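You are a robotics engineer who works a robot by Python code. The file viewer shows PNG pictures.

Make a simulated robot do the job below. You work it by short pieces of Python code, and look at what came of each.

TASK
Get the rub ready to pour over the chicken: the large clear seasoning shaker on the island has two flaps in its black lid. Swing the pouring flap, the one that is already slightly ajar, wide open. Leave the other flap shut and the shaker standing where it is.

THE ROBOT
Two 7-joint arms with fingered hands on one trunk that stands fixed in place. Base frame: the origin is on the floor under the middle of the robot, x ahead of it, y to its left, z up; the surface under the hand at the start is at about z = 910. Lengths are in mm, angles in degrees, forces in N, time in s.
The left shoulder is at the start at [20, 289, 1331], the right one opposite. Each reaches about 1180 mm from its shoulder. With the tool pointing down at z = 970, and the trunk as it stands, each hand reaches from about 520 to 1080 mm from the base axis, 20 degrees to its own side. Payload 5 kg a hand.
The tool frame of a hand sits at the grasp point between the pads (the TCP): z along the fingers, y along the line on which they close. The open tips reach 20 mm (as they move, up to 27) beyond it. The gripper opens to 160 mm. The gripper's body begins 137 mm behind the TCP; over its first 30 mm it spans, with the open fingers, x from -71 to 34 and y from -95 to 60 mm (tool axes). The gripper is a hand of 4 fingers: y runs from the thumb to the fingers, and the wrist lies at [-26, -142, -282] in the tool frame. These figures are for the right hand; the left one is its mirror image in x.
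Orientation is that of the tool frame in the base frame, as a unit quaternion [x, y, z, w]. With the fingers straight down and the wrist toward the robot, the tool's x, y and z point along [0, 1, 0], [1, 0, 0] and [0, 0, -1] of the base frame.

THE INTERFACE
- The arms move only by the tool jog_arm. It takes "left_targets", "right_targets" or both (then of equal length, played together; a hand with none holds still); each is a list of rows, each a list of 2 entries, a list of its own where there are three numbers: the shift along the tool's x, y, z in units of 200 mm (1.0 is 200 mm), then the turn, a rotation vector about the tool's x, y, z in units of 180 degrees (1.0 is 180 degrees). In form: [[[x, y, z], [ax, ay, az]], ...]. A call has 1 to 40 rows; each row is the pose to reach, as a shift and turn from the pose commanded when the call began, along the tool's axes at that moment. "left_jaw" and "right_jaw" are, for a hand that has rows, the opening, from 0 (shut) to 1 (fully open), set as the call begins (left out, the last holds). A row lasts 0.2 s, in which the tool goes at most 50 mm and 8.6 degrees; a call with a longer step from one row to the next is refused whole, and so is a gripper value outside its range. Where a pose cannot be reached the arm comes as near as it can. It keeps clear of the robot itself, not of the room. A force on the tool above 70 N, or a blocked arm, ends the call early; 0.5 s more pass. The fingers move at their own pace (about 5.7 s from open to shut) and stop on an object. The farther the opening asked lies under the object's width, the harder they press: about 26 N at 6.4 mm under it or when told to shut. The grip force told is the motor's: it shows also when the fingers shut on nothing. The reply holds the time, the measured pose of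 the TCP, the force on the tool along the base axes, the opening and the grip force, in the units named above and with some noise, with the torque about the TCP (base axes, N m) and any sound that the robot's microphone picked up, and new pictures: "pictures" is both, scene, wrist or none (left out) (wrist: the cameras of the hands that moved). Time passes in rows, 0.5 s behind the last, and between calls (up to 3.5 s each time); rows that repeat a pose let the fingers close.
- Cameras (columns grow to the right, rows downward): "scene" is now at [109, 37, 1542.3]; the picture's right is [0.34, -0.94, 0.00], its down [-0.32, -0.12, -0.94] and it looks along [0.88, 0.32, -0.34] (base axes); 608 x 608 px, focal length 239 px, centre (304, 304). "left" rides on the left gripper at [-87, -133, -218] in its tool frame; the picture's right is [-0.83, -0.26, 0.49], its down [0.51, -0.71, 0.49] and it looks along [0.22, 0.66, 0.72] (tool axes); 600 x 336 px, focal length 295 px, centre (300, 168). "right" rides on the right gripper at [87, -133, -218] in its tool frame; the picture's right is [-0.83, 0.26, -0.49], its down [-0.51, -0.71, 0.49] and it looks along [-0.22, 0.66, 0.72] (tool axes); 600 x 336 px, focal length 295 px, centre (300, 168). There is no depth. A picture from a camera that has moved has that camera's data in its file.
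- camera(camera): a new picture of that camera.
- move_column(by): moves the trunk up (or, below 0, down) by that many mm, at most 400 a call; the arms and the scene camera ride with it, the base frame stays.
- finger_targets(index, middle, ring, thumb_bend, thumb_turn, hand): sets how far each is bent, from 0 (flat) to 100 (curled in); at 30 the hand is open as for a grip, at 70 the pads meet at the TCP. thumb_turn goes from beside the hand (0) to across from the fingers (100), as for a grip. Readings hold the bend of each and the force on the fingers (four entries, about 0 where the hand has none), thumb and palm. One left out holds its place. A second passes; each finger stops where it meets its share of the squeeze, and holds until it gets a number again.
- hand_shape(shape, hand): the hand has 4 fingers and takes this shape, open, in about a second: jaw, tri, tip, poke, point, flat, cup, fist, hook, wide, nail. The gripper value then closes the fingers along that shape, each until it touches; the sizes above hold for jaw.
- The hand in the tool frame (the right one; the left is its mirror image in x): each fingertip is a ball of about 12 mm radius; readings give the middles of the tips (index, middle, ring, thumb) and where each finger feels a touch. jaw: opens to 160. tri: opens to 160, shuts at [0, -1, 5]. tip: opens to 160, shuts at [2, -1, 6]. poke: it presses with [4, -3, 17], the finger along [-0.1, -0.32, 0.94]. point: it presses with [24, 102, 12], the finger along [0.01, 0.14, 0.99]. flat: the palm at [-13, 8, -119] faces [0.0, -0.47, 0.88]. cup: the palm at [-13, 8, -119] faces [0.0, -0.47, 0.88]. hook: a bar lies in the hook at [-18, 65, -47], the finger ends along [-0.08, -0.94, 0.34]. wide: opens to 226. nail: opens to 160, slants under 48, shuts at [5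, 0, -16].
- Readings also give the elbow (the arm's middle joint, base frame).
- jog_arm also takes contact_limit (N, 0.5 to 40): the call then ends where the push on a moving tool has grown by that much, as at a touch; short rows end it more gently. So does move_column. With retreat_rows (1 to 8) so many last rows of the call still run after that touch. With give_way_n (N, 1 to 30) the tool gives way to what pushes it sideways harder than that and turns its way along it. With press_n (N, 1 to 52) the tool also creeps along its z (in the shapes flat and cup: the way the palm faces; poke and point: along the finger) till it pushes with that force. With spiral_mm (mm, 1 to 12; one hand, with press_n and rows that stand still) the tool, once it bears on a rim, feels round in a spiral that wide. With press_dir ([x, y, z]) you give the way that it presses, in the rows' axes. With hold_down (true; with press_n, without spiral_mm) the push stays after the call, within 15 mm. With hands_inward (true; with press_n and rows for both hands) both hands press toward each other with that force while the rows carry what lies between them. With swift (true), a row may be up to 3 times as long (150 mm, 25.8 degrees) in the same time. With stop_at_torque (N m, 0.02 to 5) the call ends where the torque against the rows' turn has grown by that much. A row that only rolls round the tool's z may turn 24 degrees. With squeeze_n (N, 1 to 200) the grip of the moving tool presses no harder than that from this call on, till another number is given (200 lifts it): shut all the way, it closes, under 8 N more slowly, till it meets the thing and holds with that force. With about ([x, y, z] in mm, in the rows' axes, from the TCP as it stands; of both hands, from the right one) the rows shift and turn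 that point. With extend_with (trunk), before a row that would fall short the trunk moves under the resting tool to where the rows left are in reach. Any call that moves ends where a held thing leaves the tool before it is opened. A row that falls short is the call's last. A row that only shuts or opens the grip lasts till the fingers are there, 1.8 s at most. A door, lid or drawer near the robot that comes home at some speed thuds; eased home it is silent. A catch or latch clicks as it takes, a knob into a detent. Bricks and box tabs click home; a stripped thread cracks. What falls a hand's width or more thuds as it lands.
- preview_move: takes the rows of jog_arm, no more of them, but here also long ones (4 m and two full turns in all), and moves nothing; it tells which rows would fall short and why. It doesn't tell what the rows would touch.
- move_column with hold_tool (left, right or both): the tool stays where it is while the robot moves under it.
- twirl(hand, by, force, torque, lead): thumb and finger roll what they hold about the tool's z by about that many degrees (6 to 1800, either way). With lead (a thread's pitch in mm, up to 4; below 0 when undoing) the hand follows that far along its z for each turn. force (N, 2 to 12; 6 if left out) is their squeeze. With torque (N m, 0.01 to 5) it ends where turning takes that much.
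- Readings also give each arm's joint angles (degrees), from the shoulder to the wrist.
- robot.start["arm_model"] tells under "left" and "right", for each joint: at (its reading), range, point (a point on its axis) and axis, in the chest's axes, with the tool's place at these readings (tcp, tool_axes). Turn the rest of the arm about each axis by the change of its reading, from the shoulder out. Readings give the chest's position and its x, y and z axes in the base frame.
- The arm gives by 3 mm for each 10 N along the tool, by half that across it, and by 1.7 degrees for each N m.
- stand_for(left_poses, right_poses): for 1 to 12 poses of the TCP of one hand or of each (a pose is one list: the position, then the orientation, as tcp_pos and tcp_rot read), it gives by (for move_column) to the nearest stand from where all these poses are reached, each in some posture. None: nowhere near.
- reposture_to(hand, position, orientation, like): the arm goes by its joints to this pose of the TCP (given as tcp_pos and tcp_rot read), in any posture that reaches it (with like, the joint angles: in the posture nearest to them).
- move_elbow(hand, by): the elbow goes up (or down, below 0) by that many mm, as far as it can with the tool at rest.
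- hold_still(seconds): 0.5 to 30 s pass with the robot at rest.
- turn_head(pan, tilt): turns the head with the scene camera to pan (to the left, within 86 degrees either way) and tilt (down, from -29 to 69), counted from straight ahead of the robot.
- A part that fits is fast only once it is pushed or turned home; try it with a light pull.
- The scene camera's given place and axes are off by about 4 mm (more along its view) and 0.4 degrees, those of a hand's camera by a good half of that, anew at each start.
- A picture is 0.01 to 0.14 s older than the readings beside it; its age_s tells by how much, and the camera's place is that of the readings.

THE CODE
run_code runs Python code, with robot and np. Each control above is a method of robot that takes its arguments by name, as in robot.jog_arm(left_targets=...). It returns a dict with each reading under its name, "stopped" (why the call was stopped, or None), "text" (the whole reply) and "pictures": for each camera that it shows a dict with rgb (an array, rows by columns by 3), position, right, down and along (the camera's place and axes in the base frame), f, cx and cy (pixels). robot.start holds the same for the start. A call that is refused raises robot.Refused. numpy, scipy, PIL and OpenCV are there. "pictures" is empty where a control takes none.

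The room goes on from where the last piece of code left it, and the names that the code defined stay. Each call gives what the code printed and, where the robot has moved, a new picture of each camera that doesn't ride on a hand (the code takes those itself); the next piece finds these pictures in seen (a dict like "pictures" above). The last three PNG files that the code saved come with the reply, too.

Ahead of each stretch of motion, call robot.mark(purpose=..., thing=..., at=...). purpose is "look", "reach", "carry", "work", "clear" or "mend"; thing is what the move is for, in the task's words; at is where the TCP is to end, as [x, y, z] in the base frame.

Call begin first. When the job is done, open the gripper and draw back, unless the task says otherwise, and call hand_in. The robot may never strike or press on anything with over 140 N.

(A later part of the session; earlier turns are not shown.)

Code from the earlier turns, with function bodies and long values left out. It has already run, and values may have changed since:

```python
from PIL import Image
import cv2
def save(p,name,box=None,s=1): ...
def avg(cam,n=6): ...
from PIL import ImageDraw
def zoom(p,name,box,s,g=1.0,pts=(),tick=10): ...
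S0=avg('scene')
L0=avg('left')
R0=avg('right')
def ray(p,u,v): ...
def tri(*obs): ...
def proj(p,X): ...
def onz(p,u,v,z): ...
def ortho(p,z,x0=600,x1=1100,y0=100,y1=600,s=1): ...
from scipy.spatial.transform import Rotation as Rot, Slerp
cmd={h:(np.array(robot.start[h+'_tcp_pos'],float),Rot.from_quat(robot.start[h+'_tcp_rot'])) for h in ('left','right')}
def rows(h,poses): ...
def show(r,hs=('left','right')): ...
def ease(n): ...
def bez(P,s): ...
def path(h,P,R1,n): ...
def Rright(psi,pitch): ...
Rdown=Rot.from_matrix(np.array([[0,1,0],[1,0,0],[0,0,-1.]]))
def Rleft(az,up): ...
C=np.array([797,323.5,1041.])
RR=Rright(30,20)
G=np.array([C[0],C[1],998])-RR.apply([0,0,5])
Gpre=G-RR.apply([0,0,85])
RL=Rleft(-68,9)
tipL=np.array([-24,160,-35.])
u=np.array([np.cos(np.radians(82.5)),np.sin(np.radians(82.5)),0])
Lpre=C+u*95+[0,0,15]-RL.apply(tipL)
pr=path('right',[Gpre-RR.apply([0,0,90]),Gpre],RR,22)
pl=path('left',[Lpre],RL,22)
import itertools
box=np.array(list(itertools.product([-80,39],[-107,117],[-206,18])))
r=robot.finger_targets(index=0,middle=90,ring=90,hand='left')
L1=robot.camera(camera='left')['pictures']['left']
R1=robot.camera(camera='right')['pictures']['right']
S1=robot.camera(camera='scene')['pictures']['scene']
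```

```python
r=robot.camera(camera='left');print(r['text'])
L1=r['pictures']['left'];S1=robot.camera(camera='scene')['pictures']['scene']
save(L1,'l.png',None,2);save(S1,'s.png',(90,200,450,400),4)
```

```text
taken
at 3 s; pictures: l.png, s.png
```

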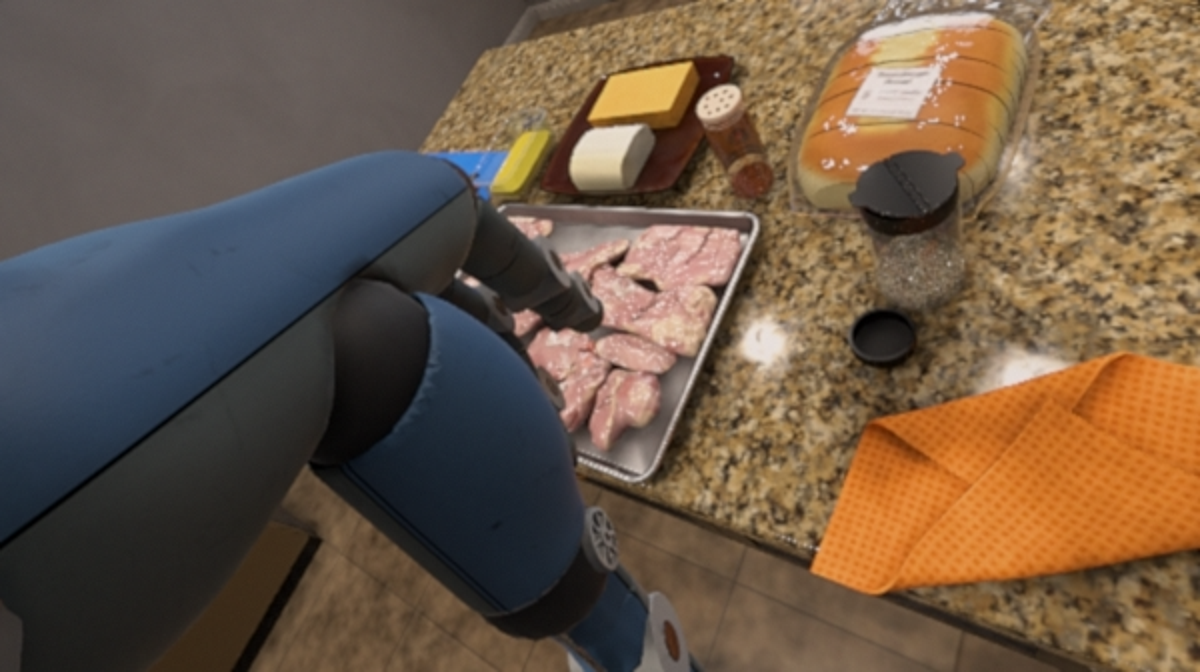

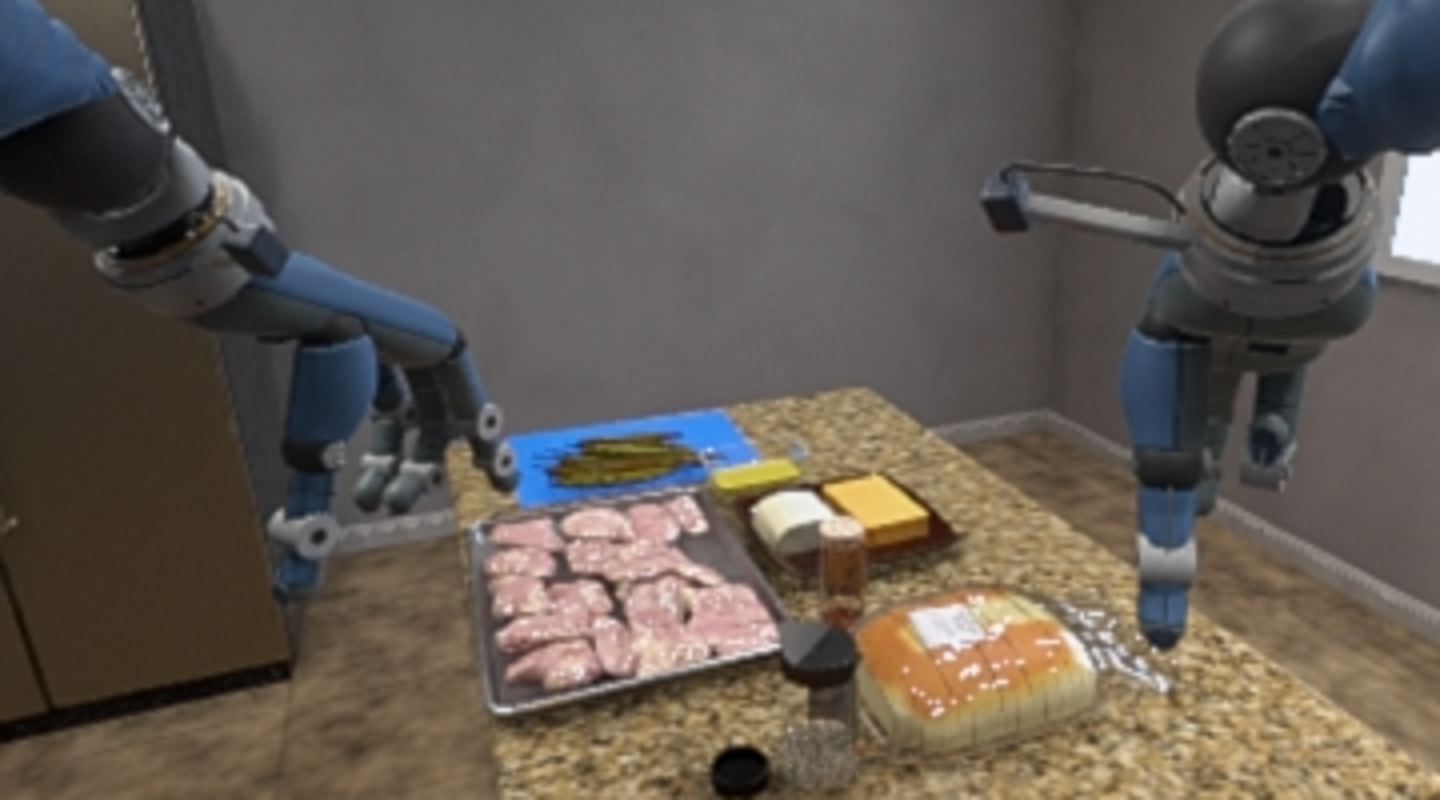

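```python
def go(left=None,right=None,**kw):
    a={}
    if left is not None:a['left_targets']=rows('left',left)
    if right is not None:a['right_targets']=rows('right',right)
    r=robot.jog_arm(**a,**kw)
    for h,ps in (('left',left),('right',right)):
        if ps is not None:
            cmd[h]=ps[-1] if not r['stopped'] else (np.array(r[h+'_tcp_pos'],float),Rot.from_quat(r[h+'_tcp_rot']))
    return r
def tips(r,h): return (np.array(r[h+'_tcp_pos'])+Rot.from_quat(r[h+'_tcp_rot']).apply(np.array(r[h+'_fingertips']))).round(1)
RR=Rright(35,20); G=np.array([C[0],C[1],995])-RR.apply([0,0,6]); Gpre=G-RR.apply([0,0,75])
RL=Rleft(-68,9)
Lpre=C+u*115+[0,0,35]-RL.apply([-24,165,-35])
pr=path('right',[Gpre-RR.apply([0,0,90]),Gpre],RR,20); pl=path('left',[Lpre],RL,20)
print(robot.preview_move(right_targets=rows('right',pr),left_targets=rows('left',pl))['text'])
robot.mark(purpose='reach',thing='large clear seasoning shaker',at=G.round().tolist())
r=go(left=pl,right=pr,right_jaw=0.66)
show(r);print(Gpre,Lpre);print(tips(r,'left'),tips(r,'right'))
L2=avg('left');R2=avg('right');S2=avg('scene')
save(L2,'l.png',None,2);save(R2,'r.png',None,2);save(S2,'s.png',(140,240,420,480),4)
```

```text
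every row is in reach
left fingertips at the last pose, as now bent (base frame): [[797.0, 500.0, 1027.0], [798.0, 587.0, 1028.0], [825.0, 599.0, 1026.0], [741.0, 676.0, 1000.0]]
right fingertips at the last pose, as now bent (base frame): [[795.0, 209.0, 1036.0], [787.0, 204.0, 1007.0], [649.0, 233.0, 1011.0], [683.0, 357.0, 1023.0]]
t 8.4 stopped None
  left_tcp_pos [777.2, 592.2, 1016.9]
  left_tcp_rot [0.979, 0.188, 0.014, 0.08]
  left_force [0.4, 0.1, -0.2]
  left_ft_torque [0.0, 0.01, 0.0]
  left_finger_gap 171.2
  left_grasp_force 0.1
  left_shape fingers
  left_bend [29.0, 90.0, 90.0, 30.0, 97.0]
  left_finger forces [0.0, 0.0, 0.0, 0.1, 0.0, 0.1]
  left_fingertips [[-14.6, 92.5, 5.3], [16.9, -21.7, -61.3], [43.2, -26.0, -69.7], [0.1, -93.2, 3.1]]
  left_joint angles [99.5, 41.3, 29.3, 26.7, 9.8, -82.7, -103.8]
  left_elbow [366.4, 573.5, 1359.7]
  right_tcp_pos [733.5, 278.8, 1024.4]
  right_tcp_rot [0.78, 0.247, 0.549, -0.172]
  right_force [0.1, -0.1, 0.4]
  right_ft_torque [0.03, -0.02, -0.01]
  right_finger_gap 106.0
  right_grasp_force 0.0
  right_shape tri
  right_bend [43.0, 44.0, 95.0, 44.0, 99.0]
  right_finger forces [0.0, 0.0, 0.0, 0.0, 0.0, 0.0]
  right_fingertips [[14.6, 64.9, 7.6], [-14.9, 64.9, 6.2], [-45.6, -10.9, -85.8], [-0.3, -66.4, 5.2]]
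  right_joint angles [88.9, -17.5, 59.0, 81.7, 22.8, 92.4, 20.5]
  right_elbow [437.1, -127.0, 1306.2]
  left joints allow a turn about the tool's z of [0.0, -200.0]
  right joints allow a turn about the tool's z of [240.0, -240.0]
  trunk travel left (down, up) [-333.0, 357.0]
  chest position [12.4, 8.1, 1331.4]
[ 734.65015836  279.84217088 1022.70363161] [ 775.26486982  592.53202709 1015.61922135]
[[ 797.8  501.2 1026.7]
 [ 781.4  627.6 1073.8]
 [ 803.8  642.6 1081.4]
 [ 743.4  677.2  998.8]] [[ 780.6  232.6 1035.8]
 [ 771.4  226.1 1008.5]
 [ 648.5  232.5 1010.5]
 [ 699.3  335.9 1022.2]]
at 8 s; pictures: scene, l.png, r.png, s.png
```

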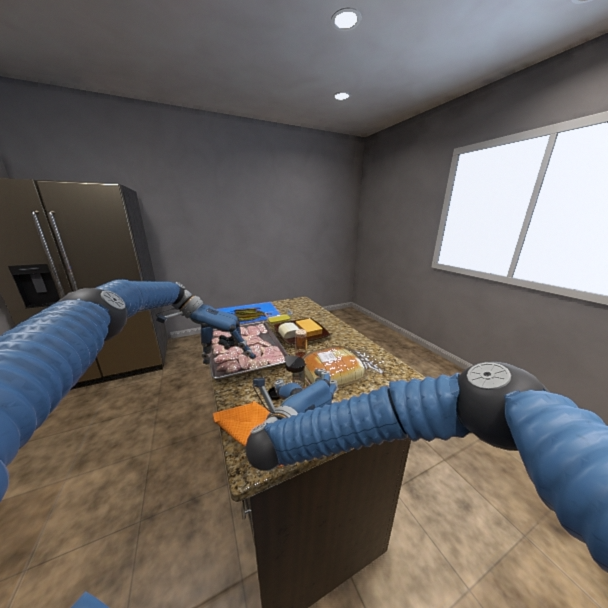

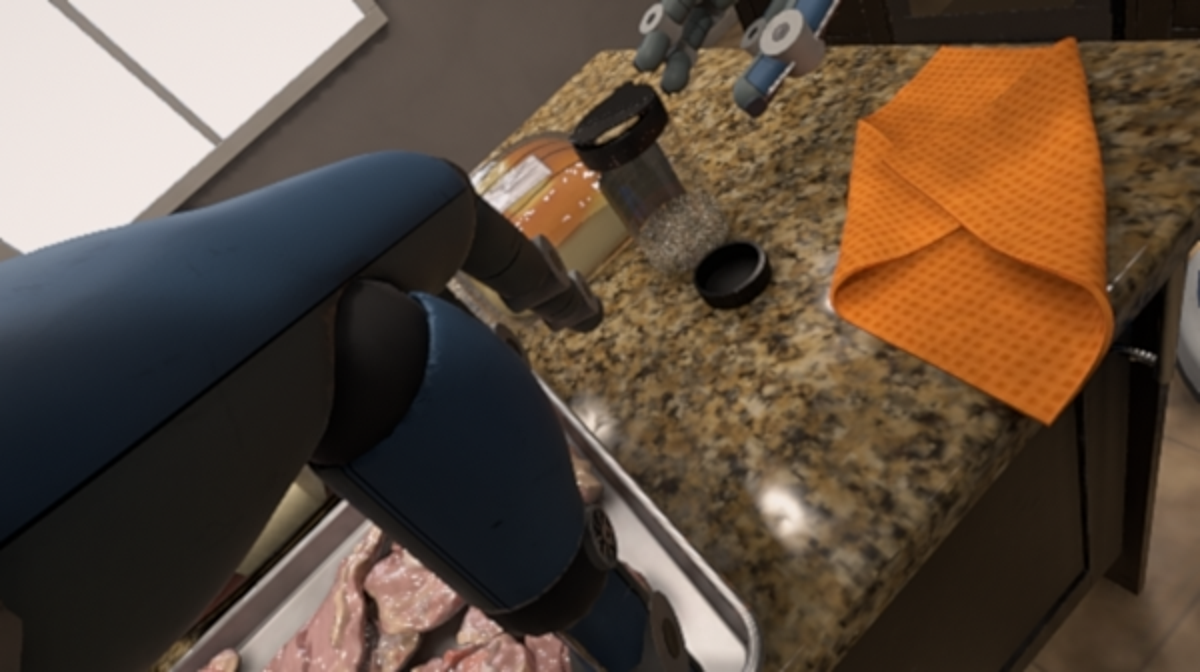

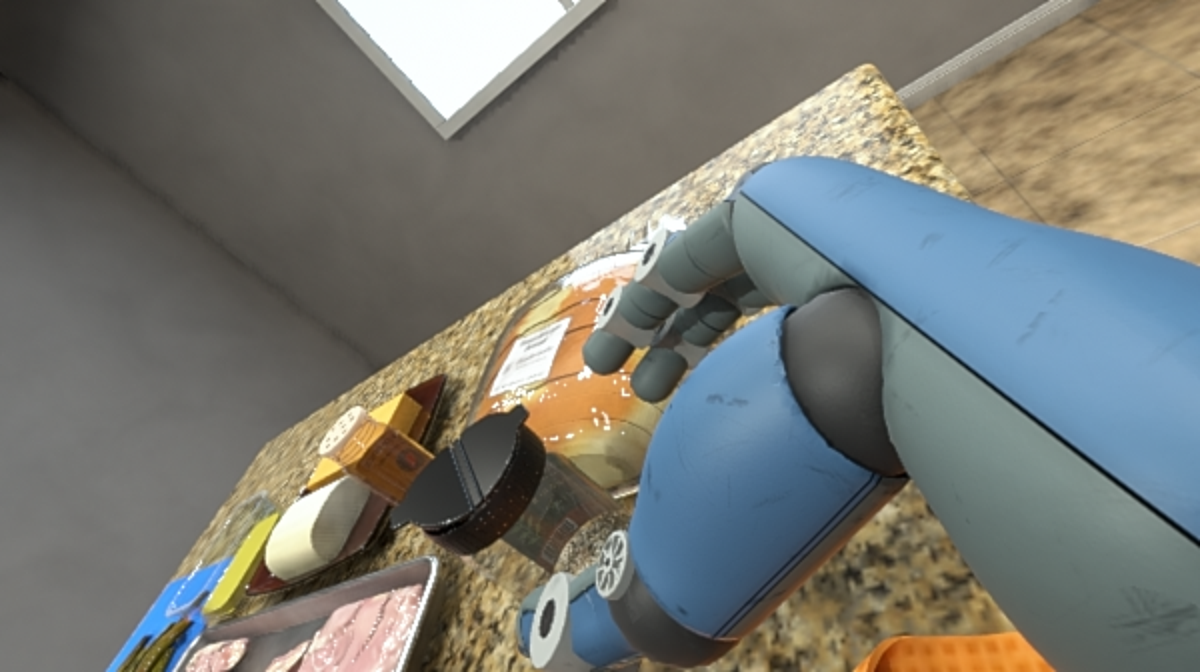

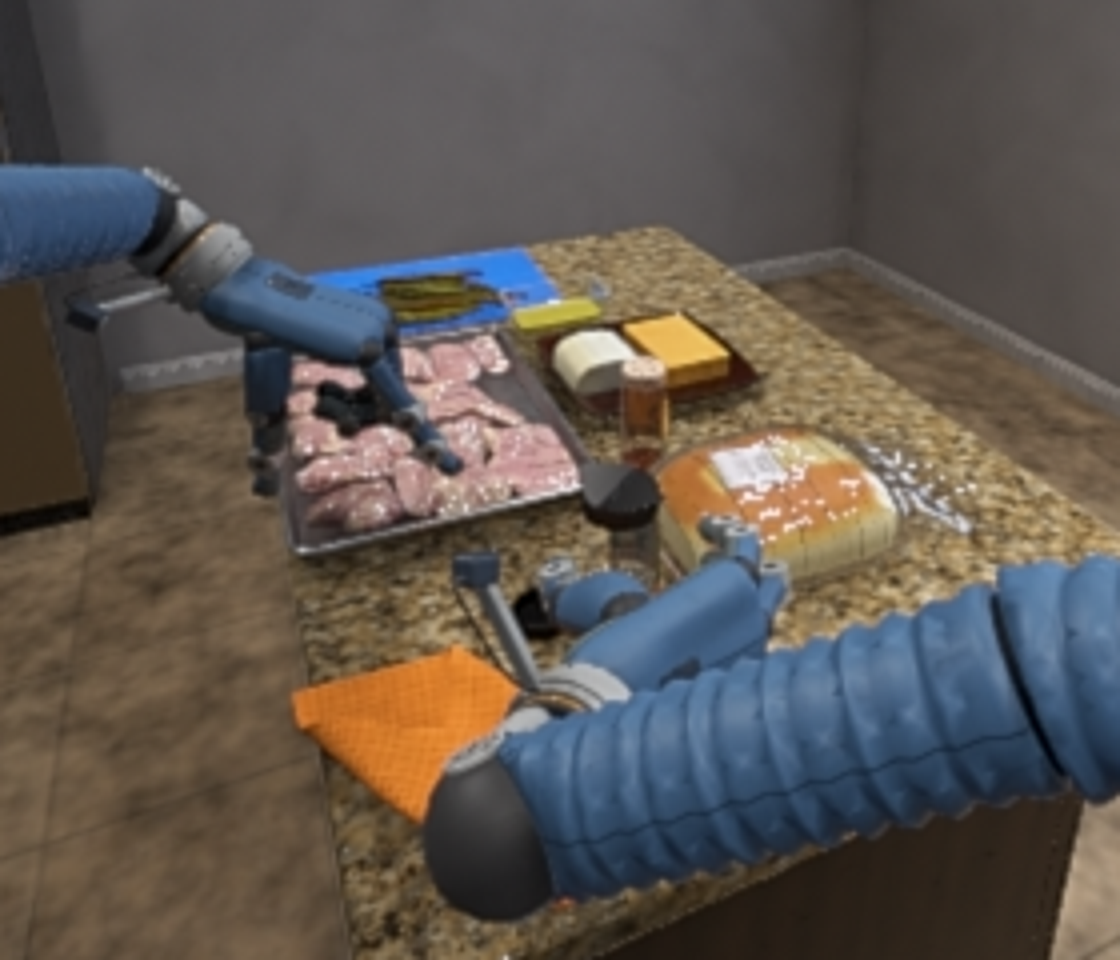

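```python
def virt(p,target,f=2200,w=900,h=800):
    o=np.array(p['position'],float);a=np.array(target,float)-o;a/=np.linalg.norm(a)
    rt=np.cross(a,[0,0,1]);rt/=np.linalg.norm(rt);dn=np.cross(a,rt)
    U,V=np.meshgrid(np.arange(w)+.5-w/2,np.arange(h)+.5-h/2)
    X=o+100*(a+U[...,None]*rt/f+V[...,None]*dn/f)
    uv=proj(p,X).astype(np.float32)-0.5
    return dict(rgb=cv2.remap(p['rgb'],uv[...,0],uv[...,1],cv2.INTER_CUBIC),position=o,right=rt,down=dn,along=a,f=f,cx=w/2,cy=h/2)
VL=virt(L2,C-[0,0,15],3600);VR=virt(R2,C-[0,0,15],2400)
zoom(VL,'l.png',(0,0,900,800),1,0.5,tick=100);zoom(VR,'r.png',(0,0,900,800),1,0.55,tick=100)
```

```text
at 8 s; pictures: l.png, r.png
```

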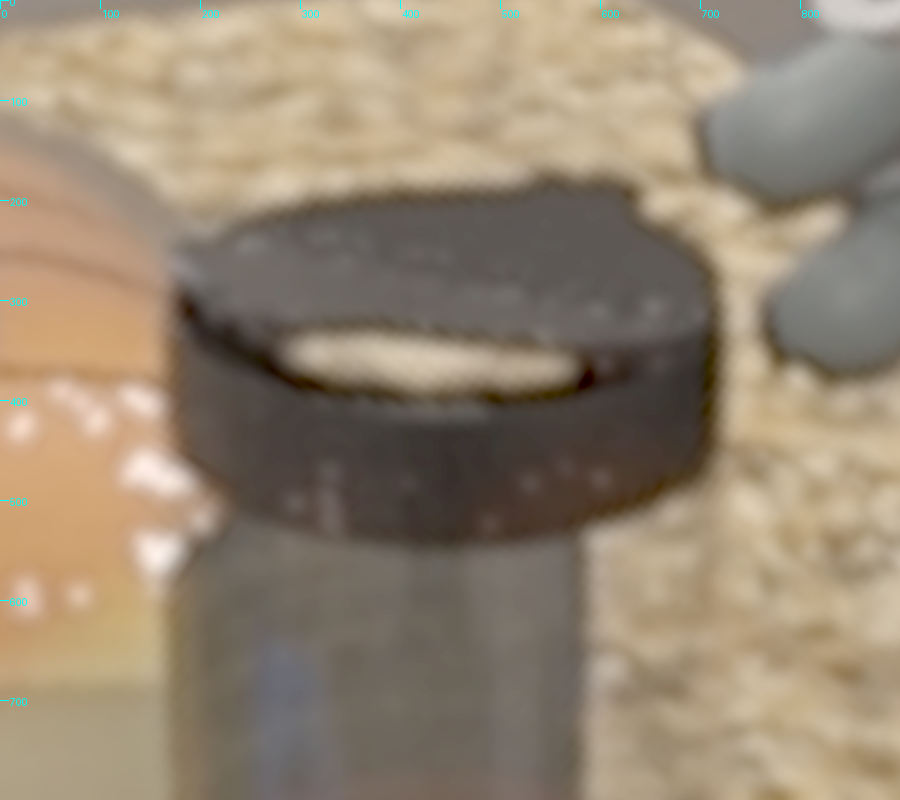

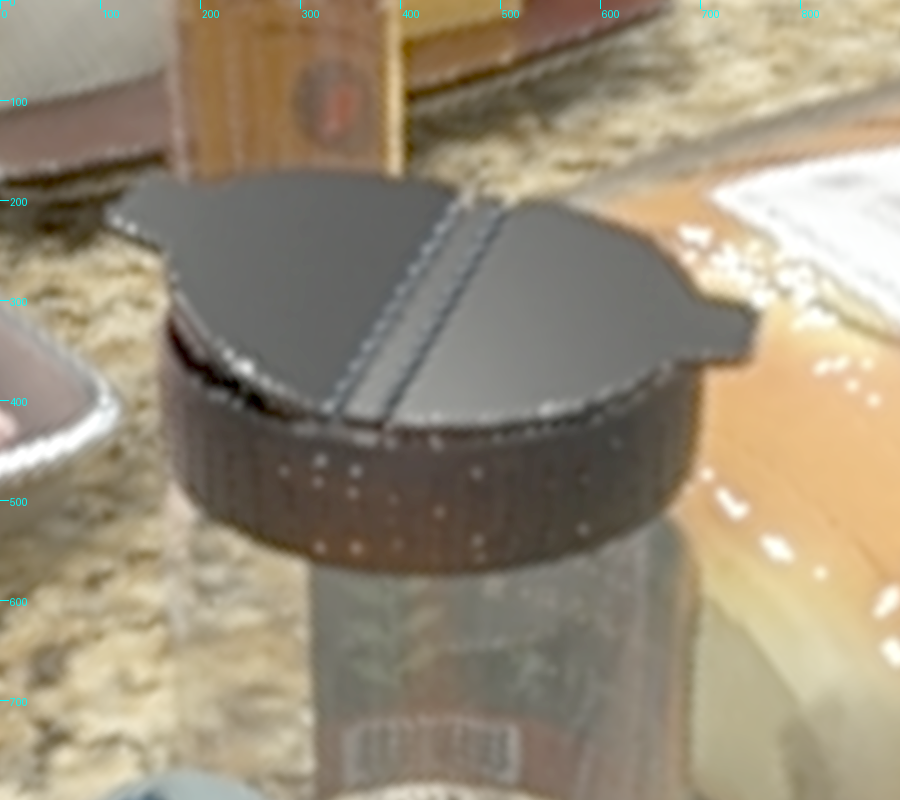

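```python
from scipy.optimize import least_squares
def frame(q):
    c=np.array(q[:3]);a=np.radians(q[3]);u=np.array([np.cos(a),np.sin(a),0]);w=np.array([np.sin(a),-np.cos(a),0]);return c,u,w
Z=np.array([0,0,1.])
def feats(q):
    c,u,w=frame(q);R,T,hw,th=q[4:8];th=np.radians(th);h=3
    f=u*np.cos(th)+Z*np.sin(th)
    return dict(af=c+u*h+f*(T-h)+w*hw,an=c+u*h+f*(T-h)-w*hw,sf=c-u*T+w*hw,sn=c-u*T-w*hw,hf=c+w*R,hn=c-w*R)
obs=[(L0,dict(af=(425,96),an=(428.5,102),sf=(479,74.5),sn=(484,80),hf=(444.5,78.7),hn=(464.5,104.5))),
(R0,dict(af=(54.5,102.5),an=(44,108),sf=(107.5,144),sn=(99.5,149),hf=(96,115),hn=(53.5,143))),
(VR,dict(af=(150,177),an=(104,216),sf=(760,312),sn=(754,356),hf=(484,197),hn=(358,422))),
(VL,dict(sf=(535,174),sn=(640,186)))]
def res(q):
    F=feats(q);o=[]
    for i,(p,d) in enumerate(obs):
        sc=np.linalg.norm(C-p['position'])/p['f'];off=q[8+2*i:10+2*i]
        for k,uv in d.items(): o+=list(((proj(p,F[k])-uv)*sc+off)/0.6)
        o+=list(off/(1.5 if i==2 else 2))
    return o
s=least_squares(res,[797,323,1041,82,34,42,7,14]+[0]*8);Q=s.x;print(Q.round(1),np.abs(s.fun).max())
def model(q,th=None):
    c,u,w=frame(q);R,T,hw,t=q[4:8];t=np.radians(t if th is None else th);P=[]
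    for a in np.radians(np.arange(0,360,10)):
        for dz in (0,-21,-131): P.append(c+R*(u*np.cos(a)+w*np.sin(a))+Z*dz)
    f=u*np.cos(t)+Z*np.sin(t);F=[]
    for a in np.radians(np.arange(-85,86,10)): F.append(c+u*3+f*(R*np.cos(a)-3)+w*R*np.sin(a))
    for k in np.linspace(-hw,hw,5): F.append(c+u*3+f*(T-3)+w*k);P.append(c-u*T+w*k)
    return np.array(P),np.array(F)
def overlay(p,name,q,th=None,extra=(),g=0.55):
    P,F=model(q,th)
    pts=[(*x,'red') for x in proj(p,P)]+[(*x,'lime') for x in proj(p,F)]
    for e in extra:
        uv=proj(p,e);rr=12*p['f']/np.linalg.norm(e-p['position'])
        pts+=[(uv[0]+rr*np.cos(a),uv[1]+rr*np.sin(a),'yellow') for a in np.linspace(0,6.28,30)]
    zoom(p,name,(0,0,p['rgb'].shape[1],p['rgb'].shape[0]),1,g,pts,tick=100)
ex=list(tips(r,'right')[[0,1,3]])+[tips(r,'left')[0]]
overlay(virt(L2,C-[20,0,50],1600),'l.png',Q,extra=ex);overlay(virt(R2,C-[0,20,30],1000),'r.png',Q,extra=ex)
```

```text
[ 7.9790e+02  3.2460e+02  1.0408e+03  8.3000e+01  3.4400e+01  4.2700e+01
  7.3000e+00  1.5800e+01 -4.0000e-01 -9.0000e-01  6.0000e-01  1.3000e+00
 -1.7000e+00  3.0000e-01 -9.0000e-01 -1.6000e+00] 2.5954645472359954
at 8 s; pictures: l.png, r.png
```

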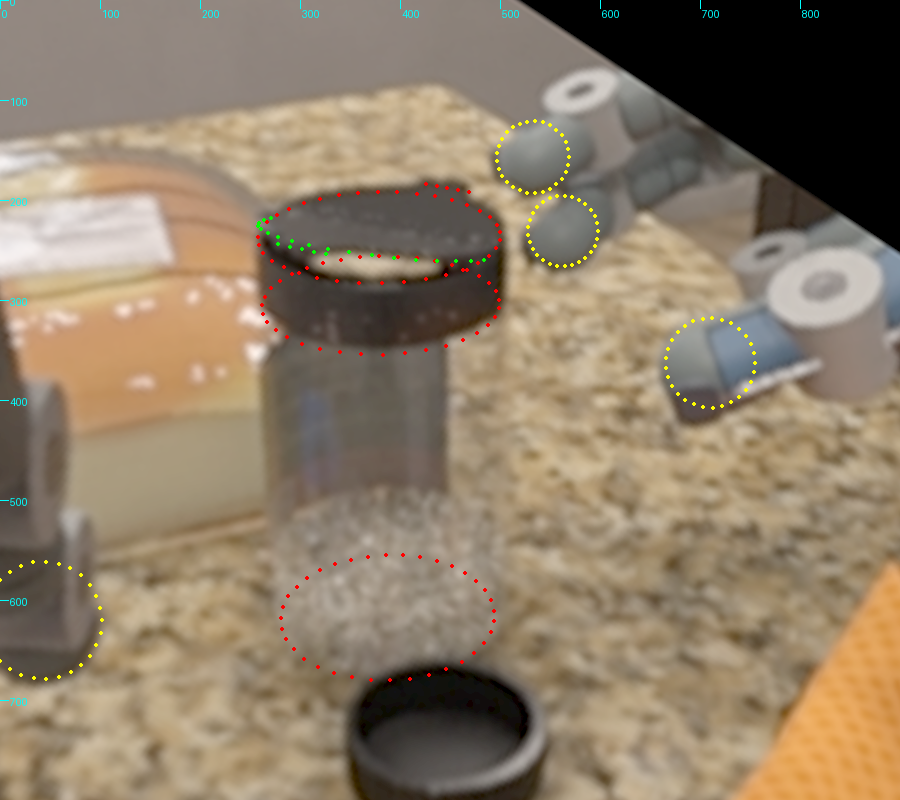

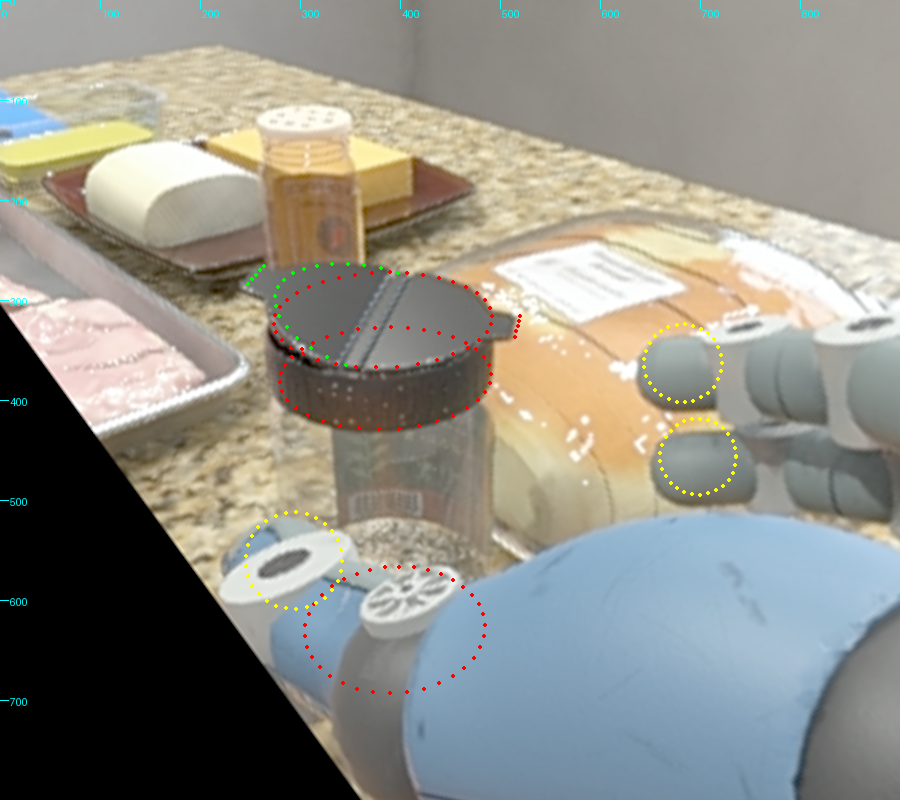

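```python
np.set_printoptions(suppress=True)
C,u,w=frame(Q)
G=np.array([C[0],C[1]+0.5,992])-RR.apply([0,-0.7,6])
robot.mark(purpose='reach',thing='large clear seasoning shaker',at=G.round().tolist())
r=go(right=path('right',[G],RR,8))
show(r,('right',))
if not r['stopped'] and max(r['right_finger forces'])<0.6:
    r=go(right=[(G,RR)]*2,right_jaw=0.0,squeeze_n=8)
    show(r,('right',))
print(tips(r,'right'))
L3=avg('left');R3=avg('right')
ex=list(tips(r,'right')[[0,1,3]])+[tips(r,'left')[0]]
overlay(virt(L3,C-[20,0,50],1600),'l.png',Q,extra=ex);overlay(virt(R3,C-[0,0,20],1000),'r.png',Q,extra=ex)
```

```text
t 10.5 stopped None
  right_tcp_pos [792.8, 321.1, 994.7]
  right_tcp_rot [0.779, 0.246, 0.55, -0.173]
  right_force [0.1, -0.5, -0.2]
  right_ft_torque [0.0, -0.01, -0.02]
  right_finger_gap 106.0
  right_grasp_force 0.0
  right_shape tri
  right_bend [43.0, 44.0, 95.0, 44.0, 99.0]
  right_finger forces [0.0, 0.1, 0.0, 0.1, 0.0, 0.1]
  right_fingertips [[14.6, 64.9, 7.6], [-14.9, 64.9, 6.2], [-45.6, -10.9, -85.8], [-0.3, -66.4, 5.2]]
  right_joint angles [79.7, -21.3, 63.1, 62.7, 15.4, 83.2, 12.1]
  right_elbow [417.1, -100.9, 1239.2]
  right joints allow a turn about the tool's z of [230.0, -220.0]
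  trunk travel left (down, up) [-333.0, 357.0]
  chest position [10.4, 7.8, 1328.8]
t 13.1 stopped None
  right_tcp_pos [793.0, 321.1, 994.8]
  right_tcp_rot [0.78, 0.247, 0.549, -0.173]
  right_force [-0.4, 0.5, -0.1]
  right_mean force [0.21, -0.05, 0.11]
  right_ft_torque [0.01, 0.05, -0.03]
  right_finger_gap 69.5
  right_grasp_force 8.2
  right_shape tri
  right_bend [53.0, 53.0, 100.0, 52.0, 100.0]
  right_finger forces [3.5, 3.9, 0.0, 0.0, 7.3, 0.0]
  right_fingertips [[15.8, 45.7, 5.5], [-15.2, 45.7, 6.2], [-44.9, -10.2, -99.9], [-0.3, -50.0, 3.7]]
  right_touch [[14.7, 35.6, 4.1], [-15.2, 36.5, 8.2], None, [-0.2, -38.0, 4.0]]
  right_joint angles [79.7, -21.3, 63.1, 62.7, 15.4, 83.2, 12.1]
  right_elbow [417.1, -100.9, 1239.2]
  right joints allow a turn about the tool's z of [230.0, -220.0]
  trunk travel left (down, up) [-333.0, 357.0]
  chest position [10.5, 7.7, 1328.7]
[[ 827.9  289.8 1007.9]
 [ 819.9  284.1  978.5]
 [ 697.8  266.7  986.3]
 [ 767.   364.   993.2]]
at 13 s; pictures: scene, l.png, r.png
```

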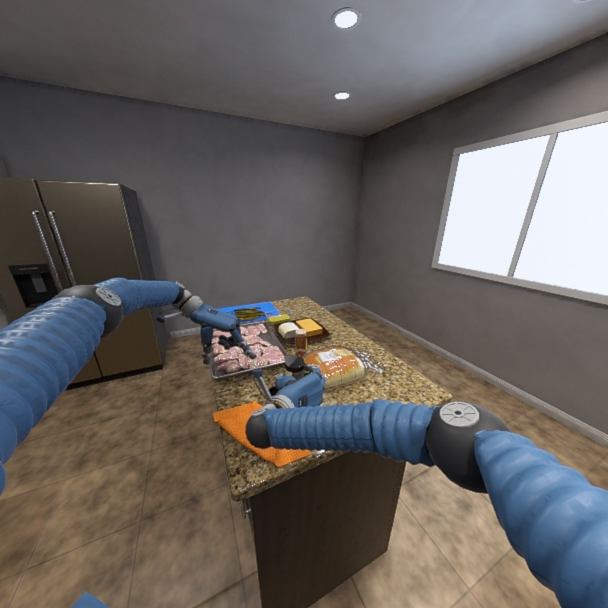

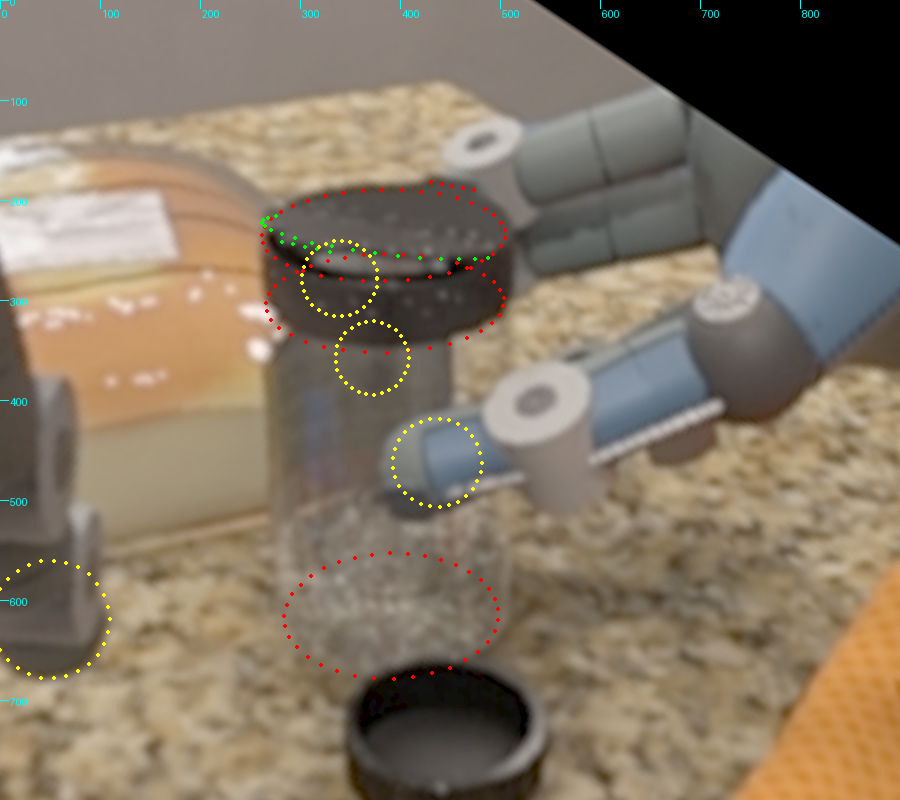

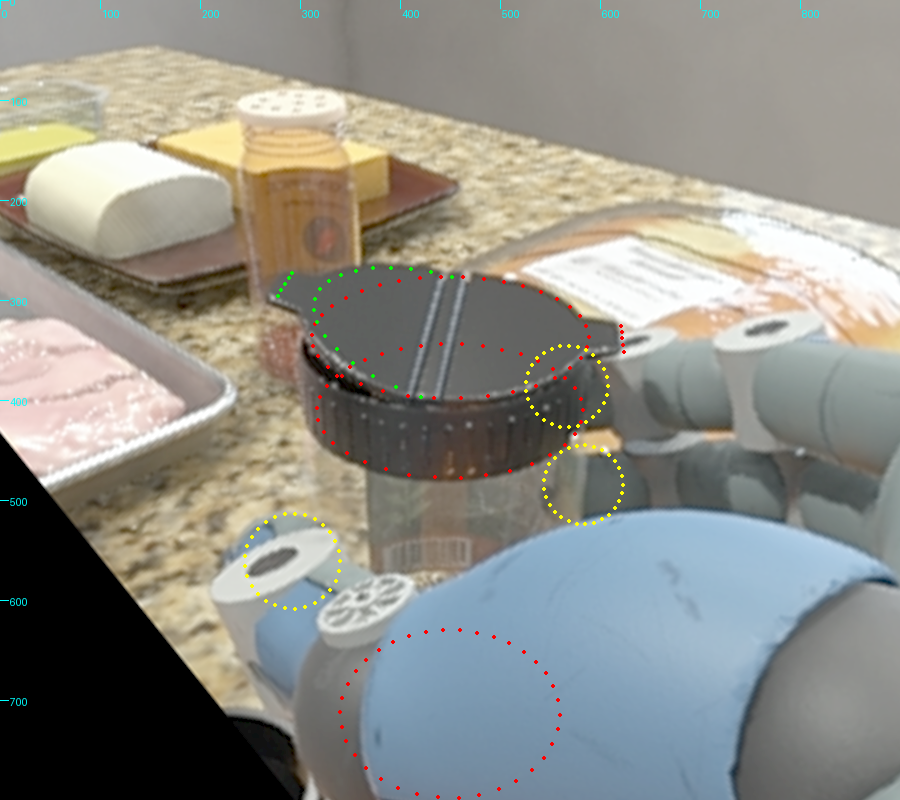

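```python
robot.mark(purpose='reach',thing='pouring flap',at=(C+u*50-Z*8-RL.apply([-24,165,-35])).round().tolist())
r=robot.finger_targets(index=4,hand='left')
show(r,('left',));print(tips(r,'left'))
L3=avg('left');R3=avg('right');S3=avg('scene')
ex=[tips(r,'left')[0]]
save(L3,'l.png',None,2);VR=virt(R3,C-[0,0,10],2000);zoom(VR,'r.png',(0,0,900,800),1,0.55,tick=100);save(S3,'s.png',(180,290,340,410),7)
```

```text
t 14.5 stopped None
  left_tcp_pos [776.1, 590.8, 1016.4]
  left_tcp_rot [0.979, 0.188, 0.015, 0.08]
  left_force [0.2, -0.4, -0.4]
  left_mean force [0.14, -0.04, 0.05]
  left_ft_torque [-0.01, 0.01, -0.02]
  left_finger_gap 190.2
  left_grasp_force 0.0
  left_shape fingers
  left_bend [22.0, 90.0, 90.0, 30.0, 97.0]
  left_finger forces [0.1, 0.0, 0.0, 0.1, 0.0, 0.0]
  left_fingertips [[-15.1, 111.5, -4.3], [16.9, -21.7, -61.3], [43.2, -26.0, -69.7], [0.1, -93.2, 3.1]]
  left_joint angles [101.2, 42.1, 28.8, 29.7, 9.2, -81.2, -103.8]
  left_elbow [358.6, 575.6, 1370.8]
  trunk travel left (down, up) [-333.0, 357.0]
  chest position [10.5, 7.8, 1328.7]
[[ 802.6  483.7 1038.7]
 [ 780.2  626.2 1073.4]
 [ 802.6  641.1 1080.9]
 [ 742.3  675.8  998.2]]
at 15 s; pictures: scene, l.png, r.png, s.png
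```

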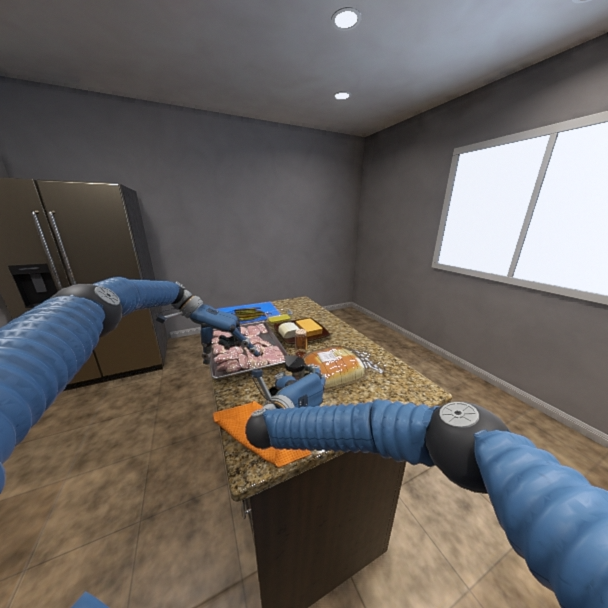

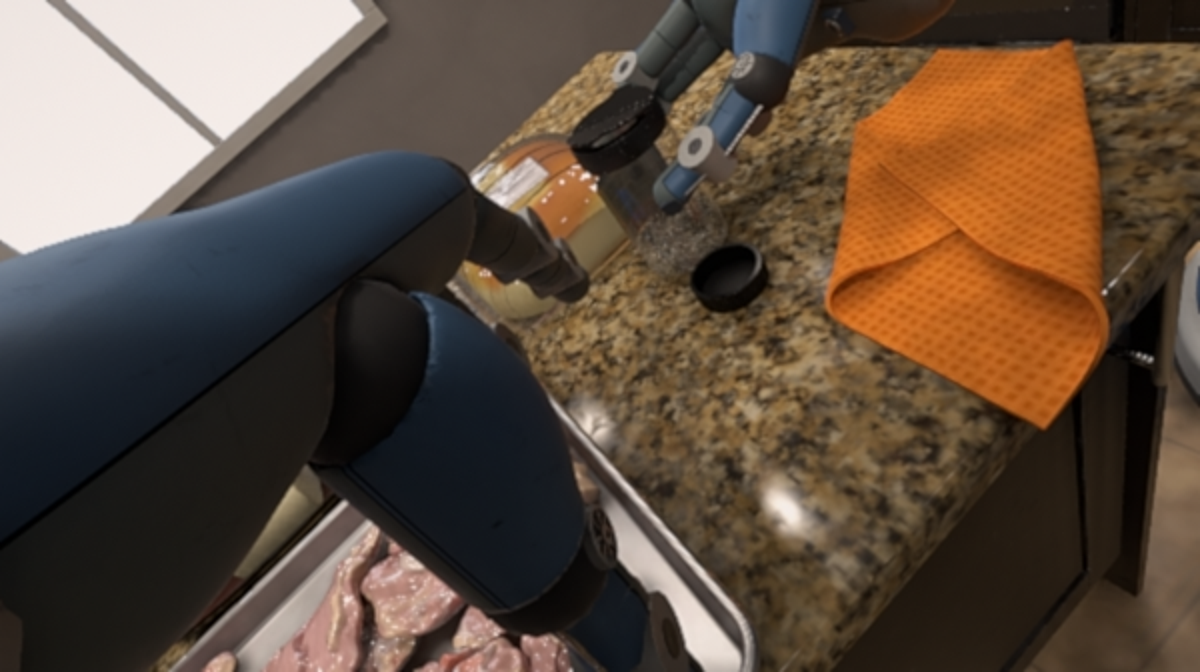

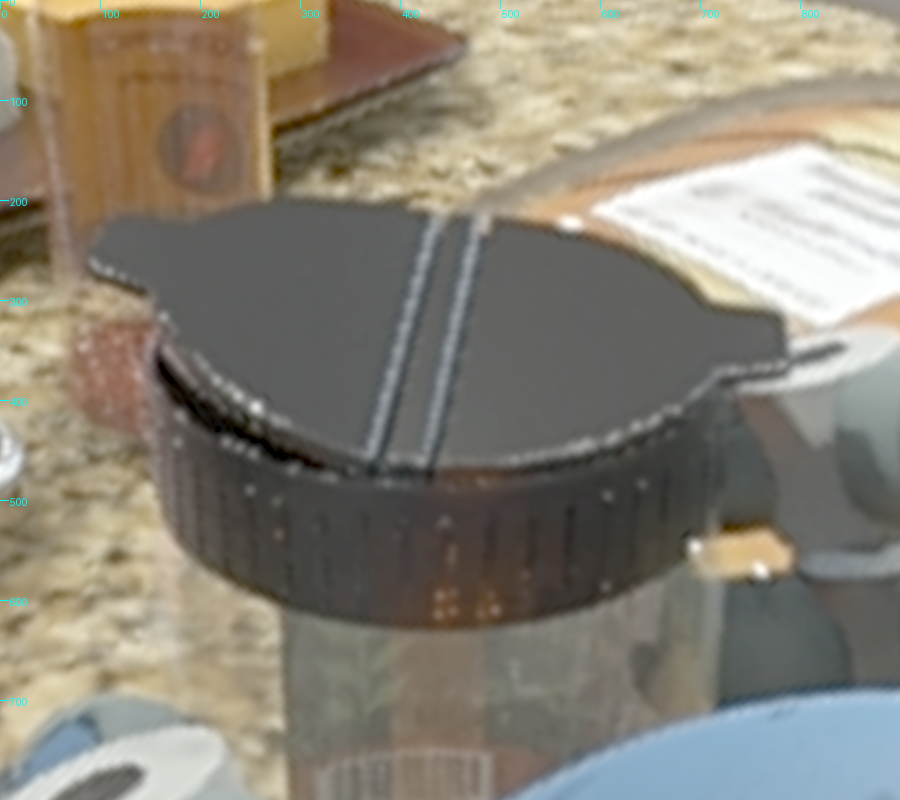

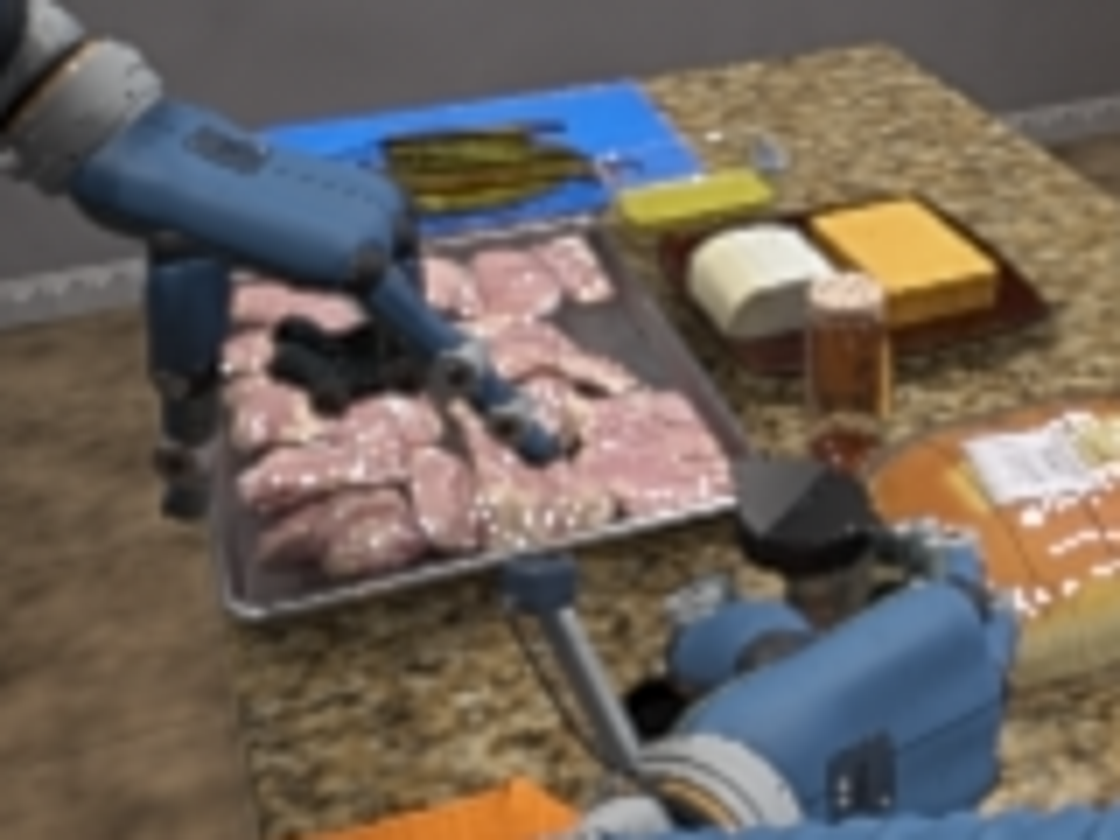

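```python
# refit the lid's place after the grip (same shape), using the right camera
d=dict(af=(113,214),an=(86,263),sf=(781,312),sn=(789,367),hf=(458,214),hn=(400,466))
def res2(x):
    q=Q.copy();q[[0,1,3,7]]=x;F=feats(q);sc=np.linalg.norm(C-VR['position'])/VR['f']
    return np.concatenate([(proj(VR,F[k])-uv)*sc+Q[12:14]*0.85 for k,uv in d.items()])
s=least_squares(res2,Q[[0,1,3,7]]);print(s.x,np.abs(s.fun).max())
Q0=Q.copy();Q[[0,1,3,7]]=s.x;C,u,w=frame(Q)
RL=Rleft(-62,7)
P=C+u*72+Z*2-RL.apply([-15,152,-38])
robot.mark(purpose='reach',thing='pouring flap',at=P.round().tolist())
r=go(left=path('left',[P],RL,9))
show(r);print(tips(r,'left'))
def loc(X): d=X-C;return np.array([d@u,d@w,d[2]]).round(1)
print('tip local',loc(tips(r,'left')[0]))
def look(r,th=None):
    global L3,R3,S3
    L3=avg('left',3);R3=avg('right',3);S3=avg('scene',3)
    ex=[tips(r,'left')[0]]
    overlay(virt(L3,C+u*30,2200),'l.png',Q,th,ex,g=0.5);overlay(virt(R3,C+u*25,1300),'r.png',Q,th,ex,g=0.6);save(S3,'s.png',(190,290,350,410),7)
look(r)
```

```text
[798.8074368  325.09763155  83.49074254  15.22973715] 1.08193372490904
t 16.8 stopped None
  left_tcp_pos [751.9, 531.6, 987.7]
  left_tcp_rot [0.969, 0.241, 0.016, 0.061]
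  left_force [-0.6, -0.4, 0.0]
  left_ft_torque [-0.01, -0.04, 0.01]
  left_finger_gap 228.1
  left_grasp_force 0.0
  left_shape fingers
  left_bend [4.0, 90.0, 90.0, 30.0, 97.0]
  left_finger forces [0.0, 0.0, 0.0, 0.1, 0.1, 0.0]
  left_fingertips [[-19.6, 147.0, -31.8], [16.9, -21.7, -61.3], [43.2, -26.0, -69.7], [0.1, -93.2, 3.1]]
  left_joint angles [115.2, 47.5, 22.9, 60.3, 4.7, -56.8, -99.0]
  left_elbow [312.0, 611.5, 1434.0]
  right_tcp_pos [792.9, 321.2, 994.7]
  right_tcp_rot [0.779, 0.247, 0.549, -0.174]
  right_force [0.9, 0.5, -0.3]
  right_ft_torque [0.0, 0.03, 0.02]
  right_finger_gap 69.2
  right_grasp_force 8.3
  right_shape tri
  right_bend [53.0, 53.0, 100.0, 52.0, 100.0]
  right_finger forces [3.8, 4.1, 0.0, 0.1, 7.5, 0.0]
  right_fingertips [[15.8, 45.7, 5.5], [-15.2, 45.7, 6.2], [-44.0, -7.6, -102.5], [0.2, -49.3, 3.9]]
  right_touch [[14.4, 35.6, 3.9], [-15.1, 35.9, 6.9], None, [-0.8, -38.3, 4.4]]
  right_joint angles [79.7, -21.4, 63.1, 62.6, 15.4, 83.1, 12.1]
  right_elbow [415.5, -94.9, 1244.1]
  left joints allow a turn about the tool's z of [30.0, -220.0]
  trunk travel left (down, up) [-333.0, 357.0]
  chest position [10.0, 7.6, 1328.7]
[[ 801.   397.1 1037.7]
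 [ 753.   565.3 1045.8]
 [ 773.8  582.3 1053.6]
 [ 708.9  613.   972.9]]
tip local [71.8 -6.  -3.1]
at 17 s; pictures: scene, l.png, r.png, s.png
```

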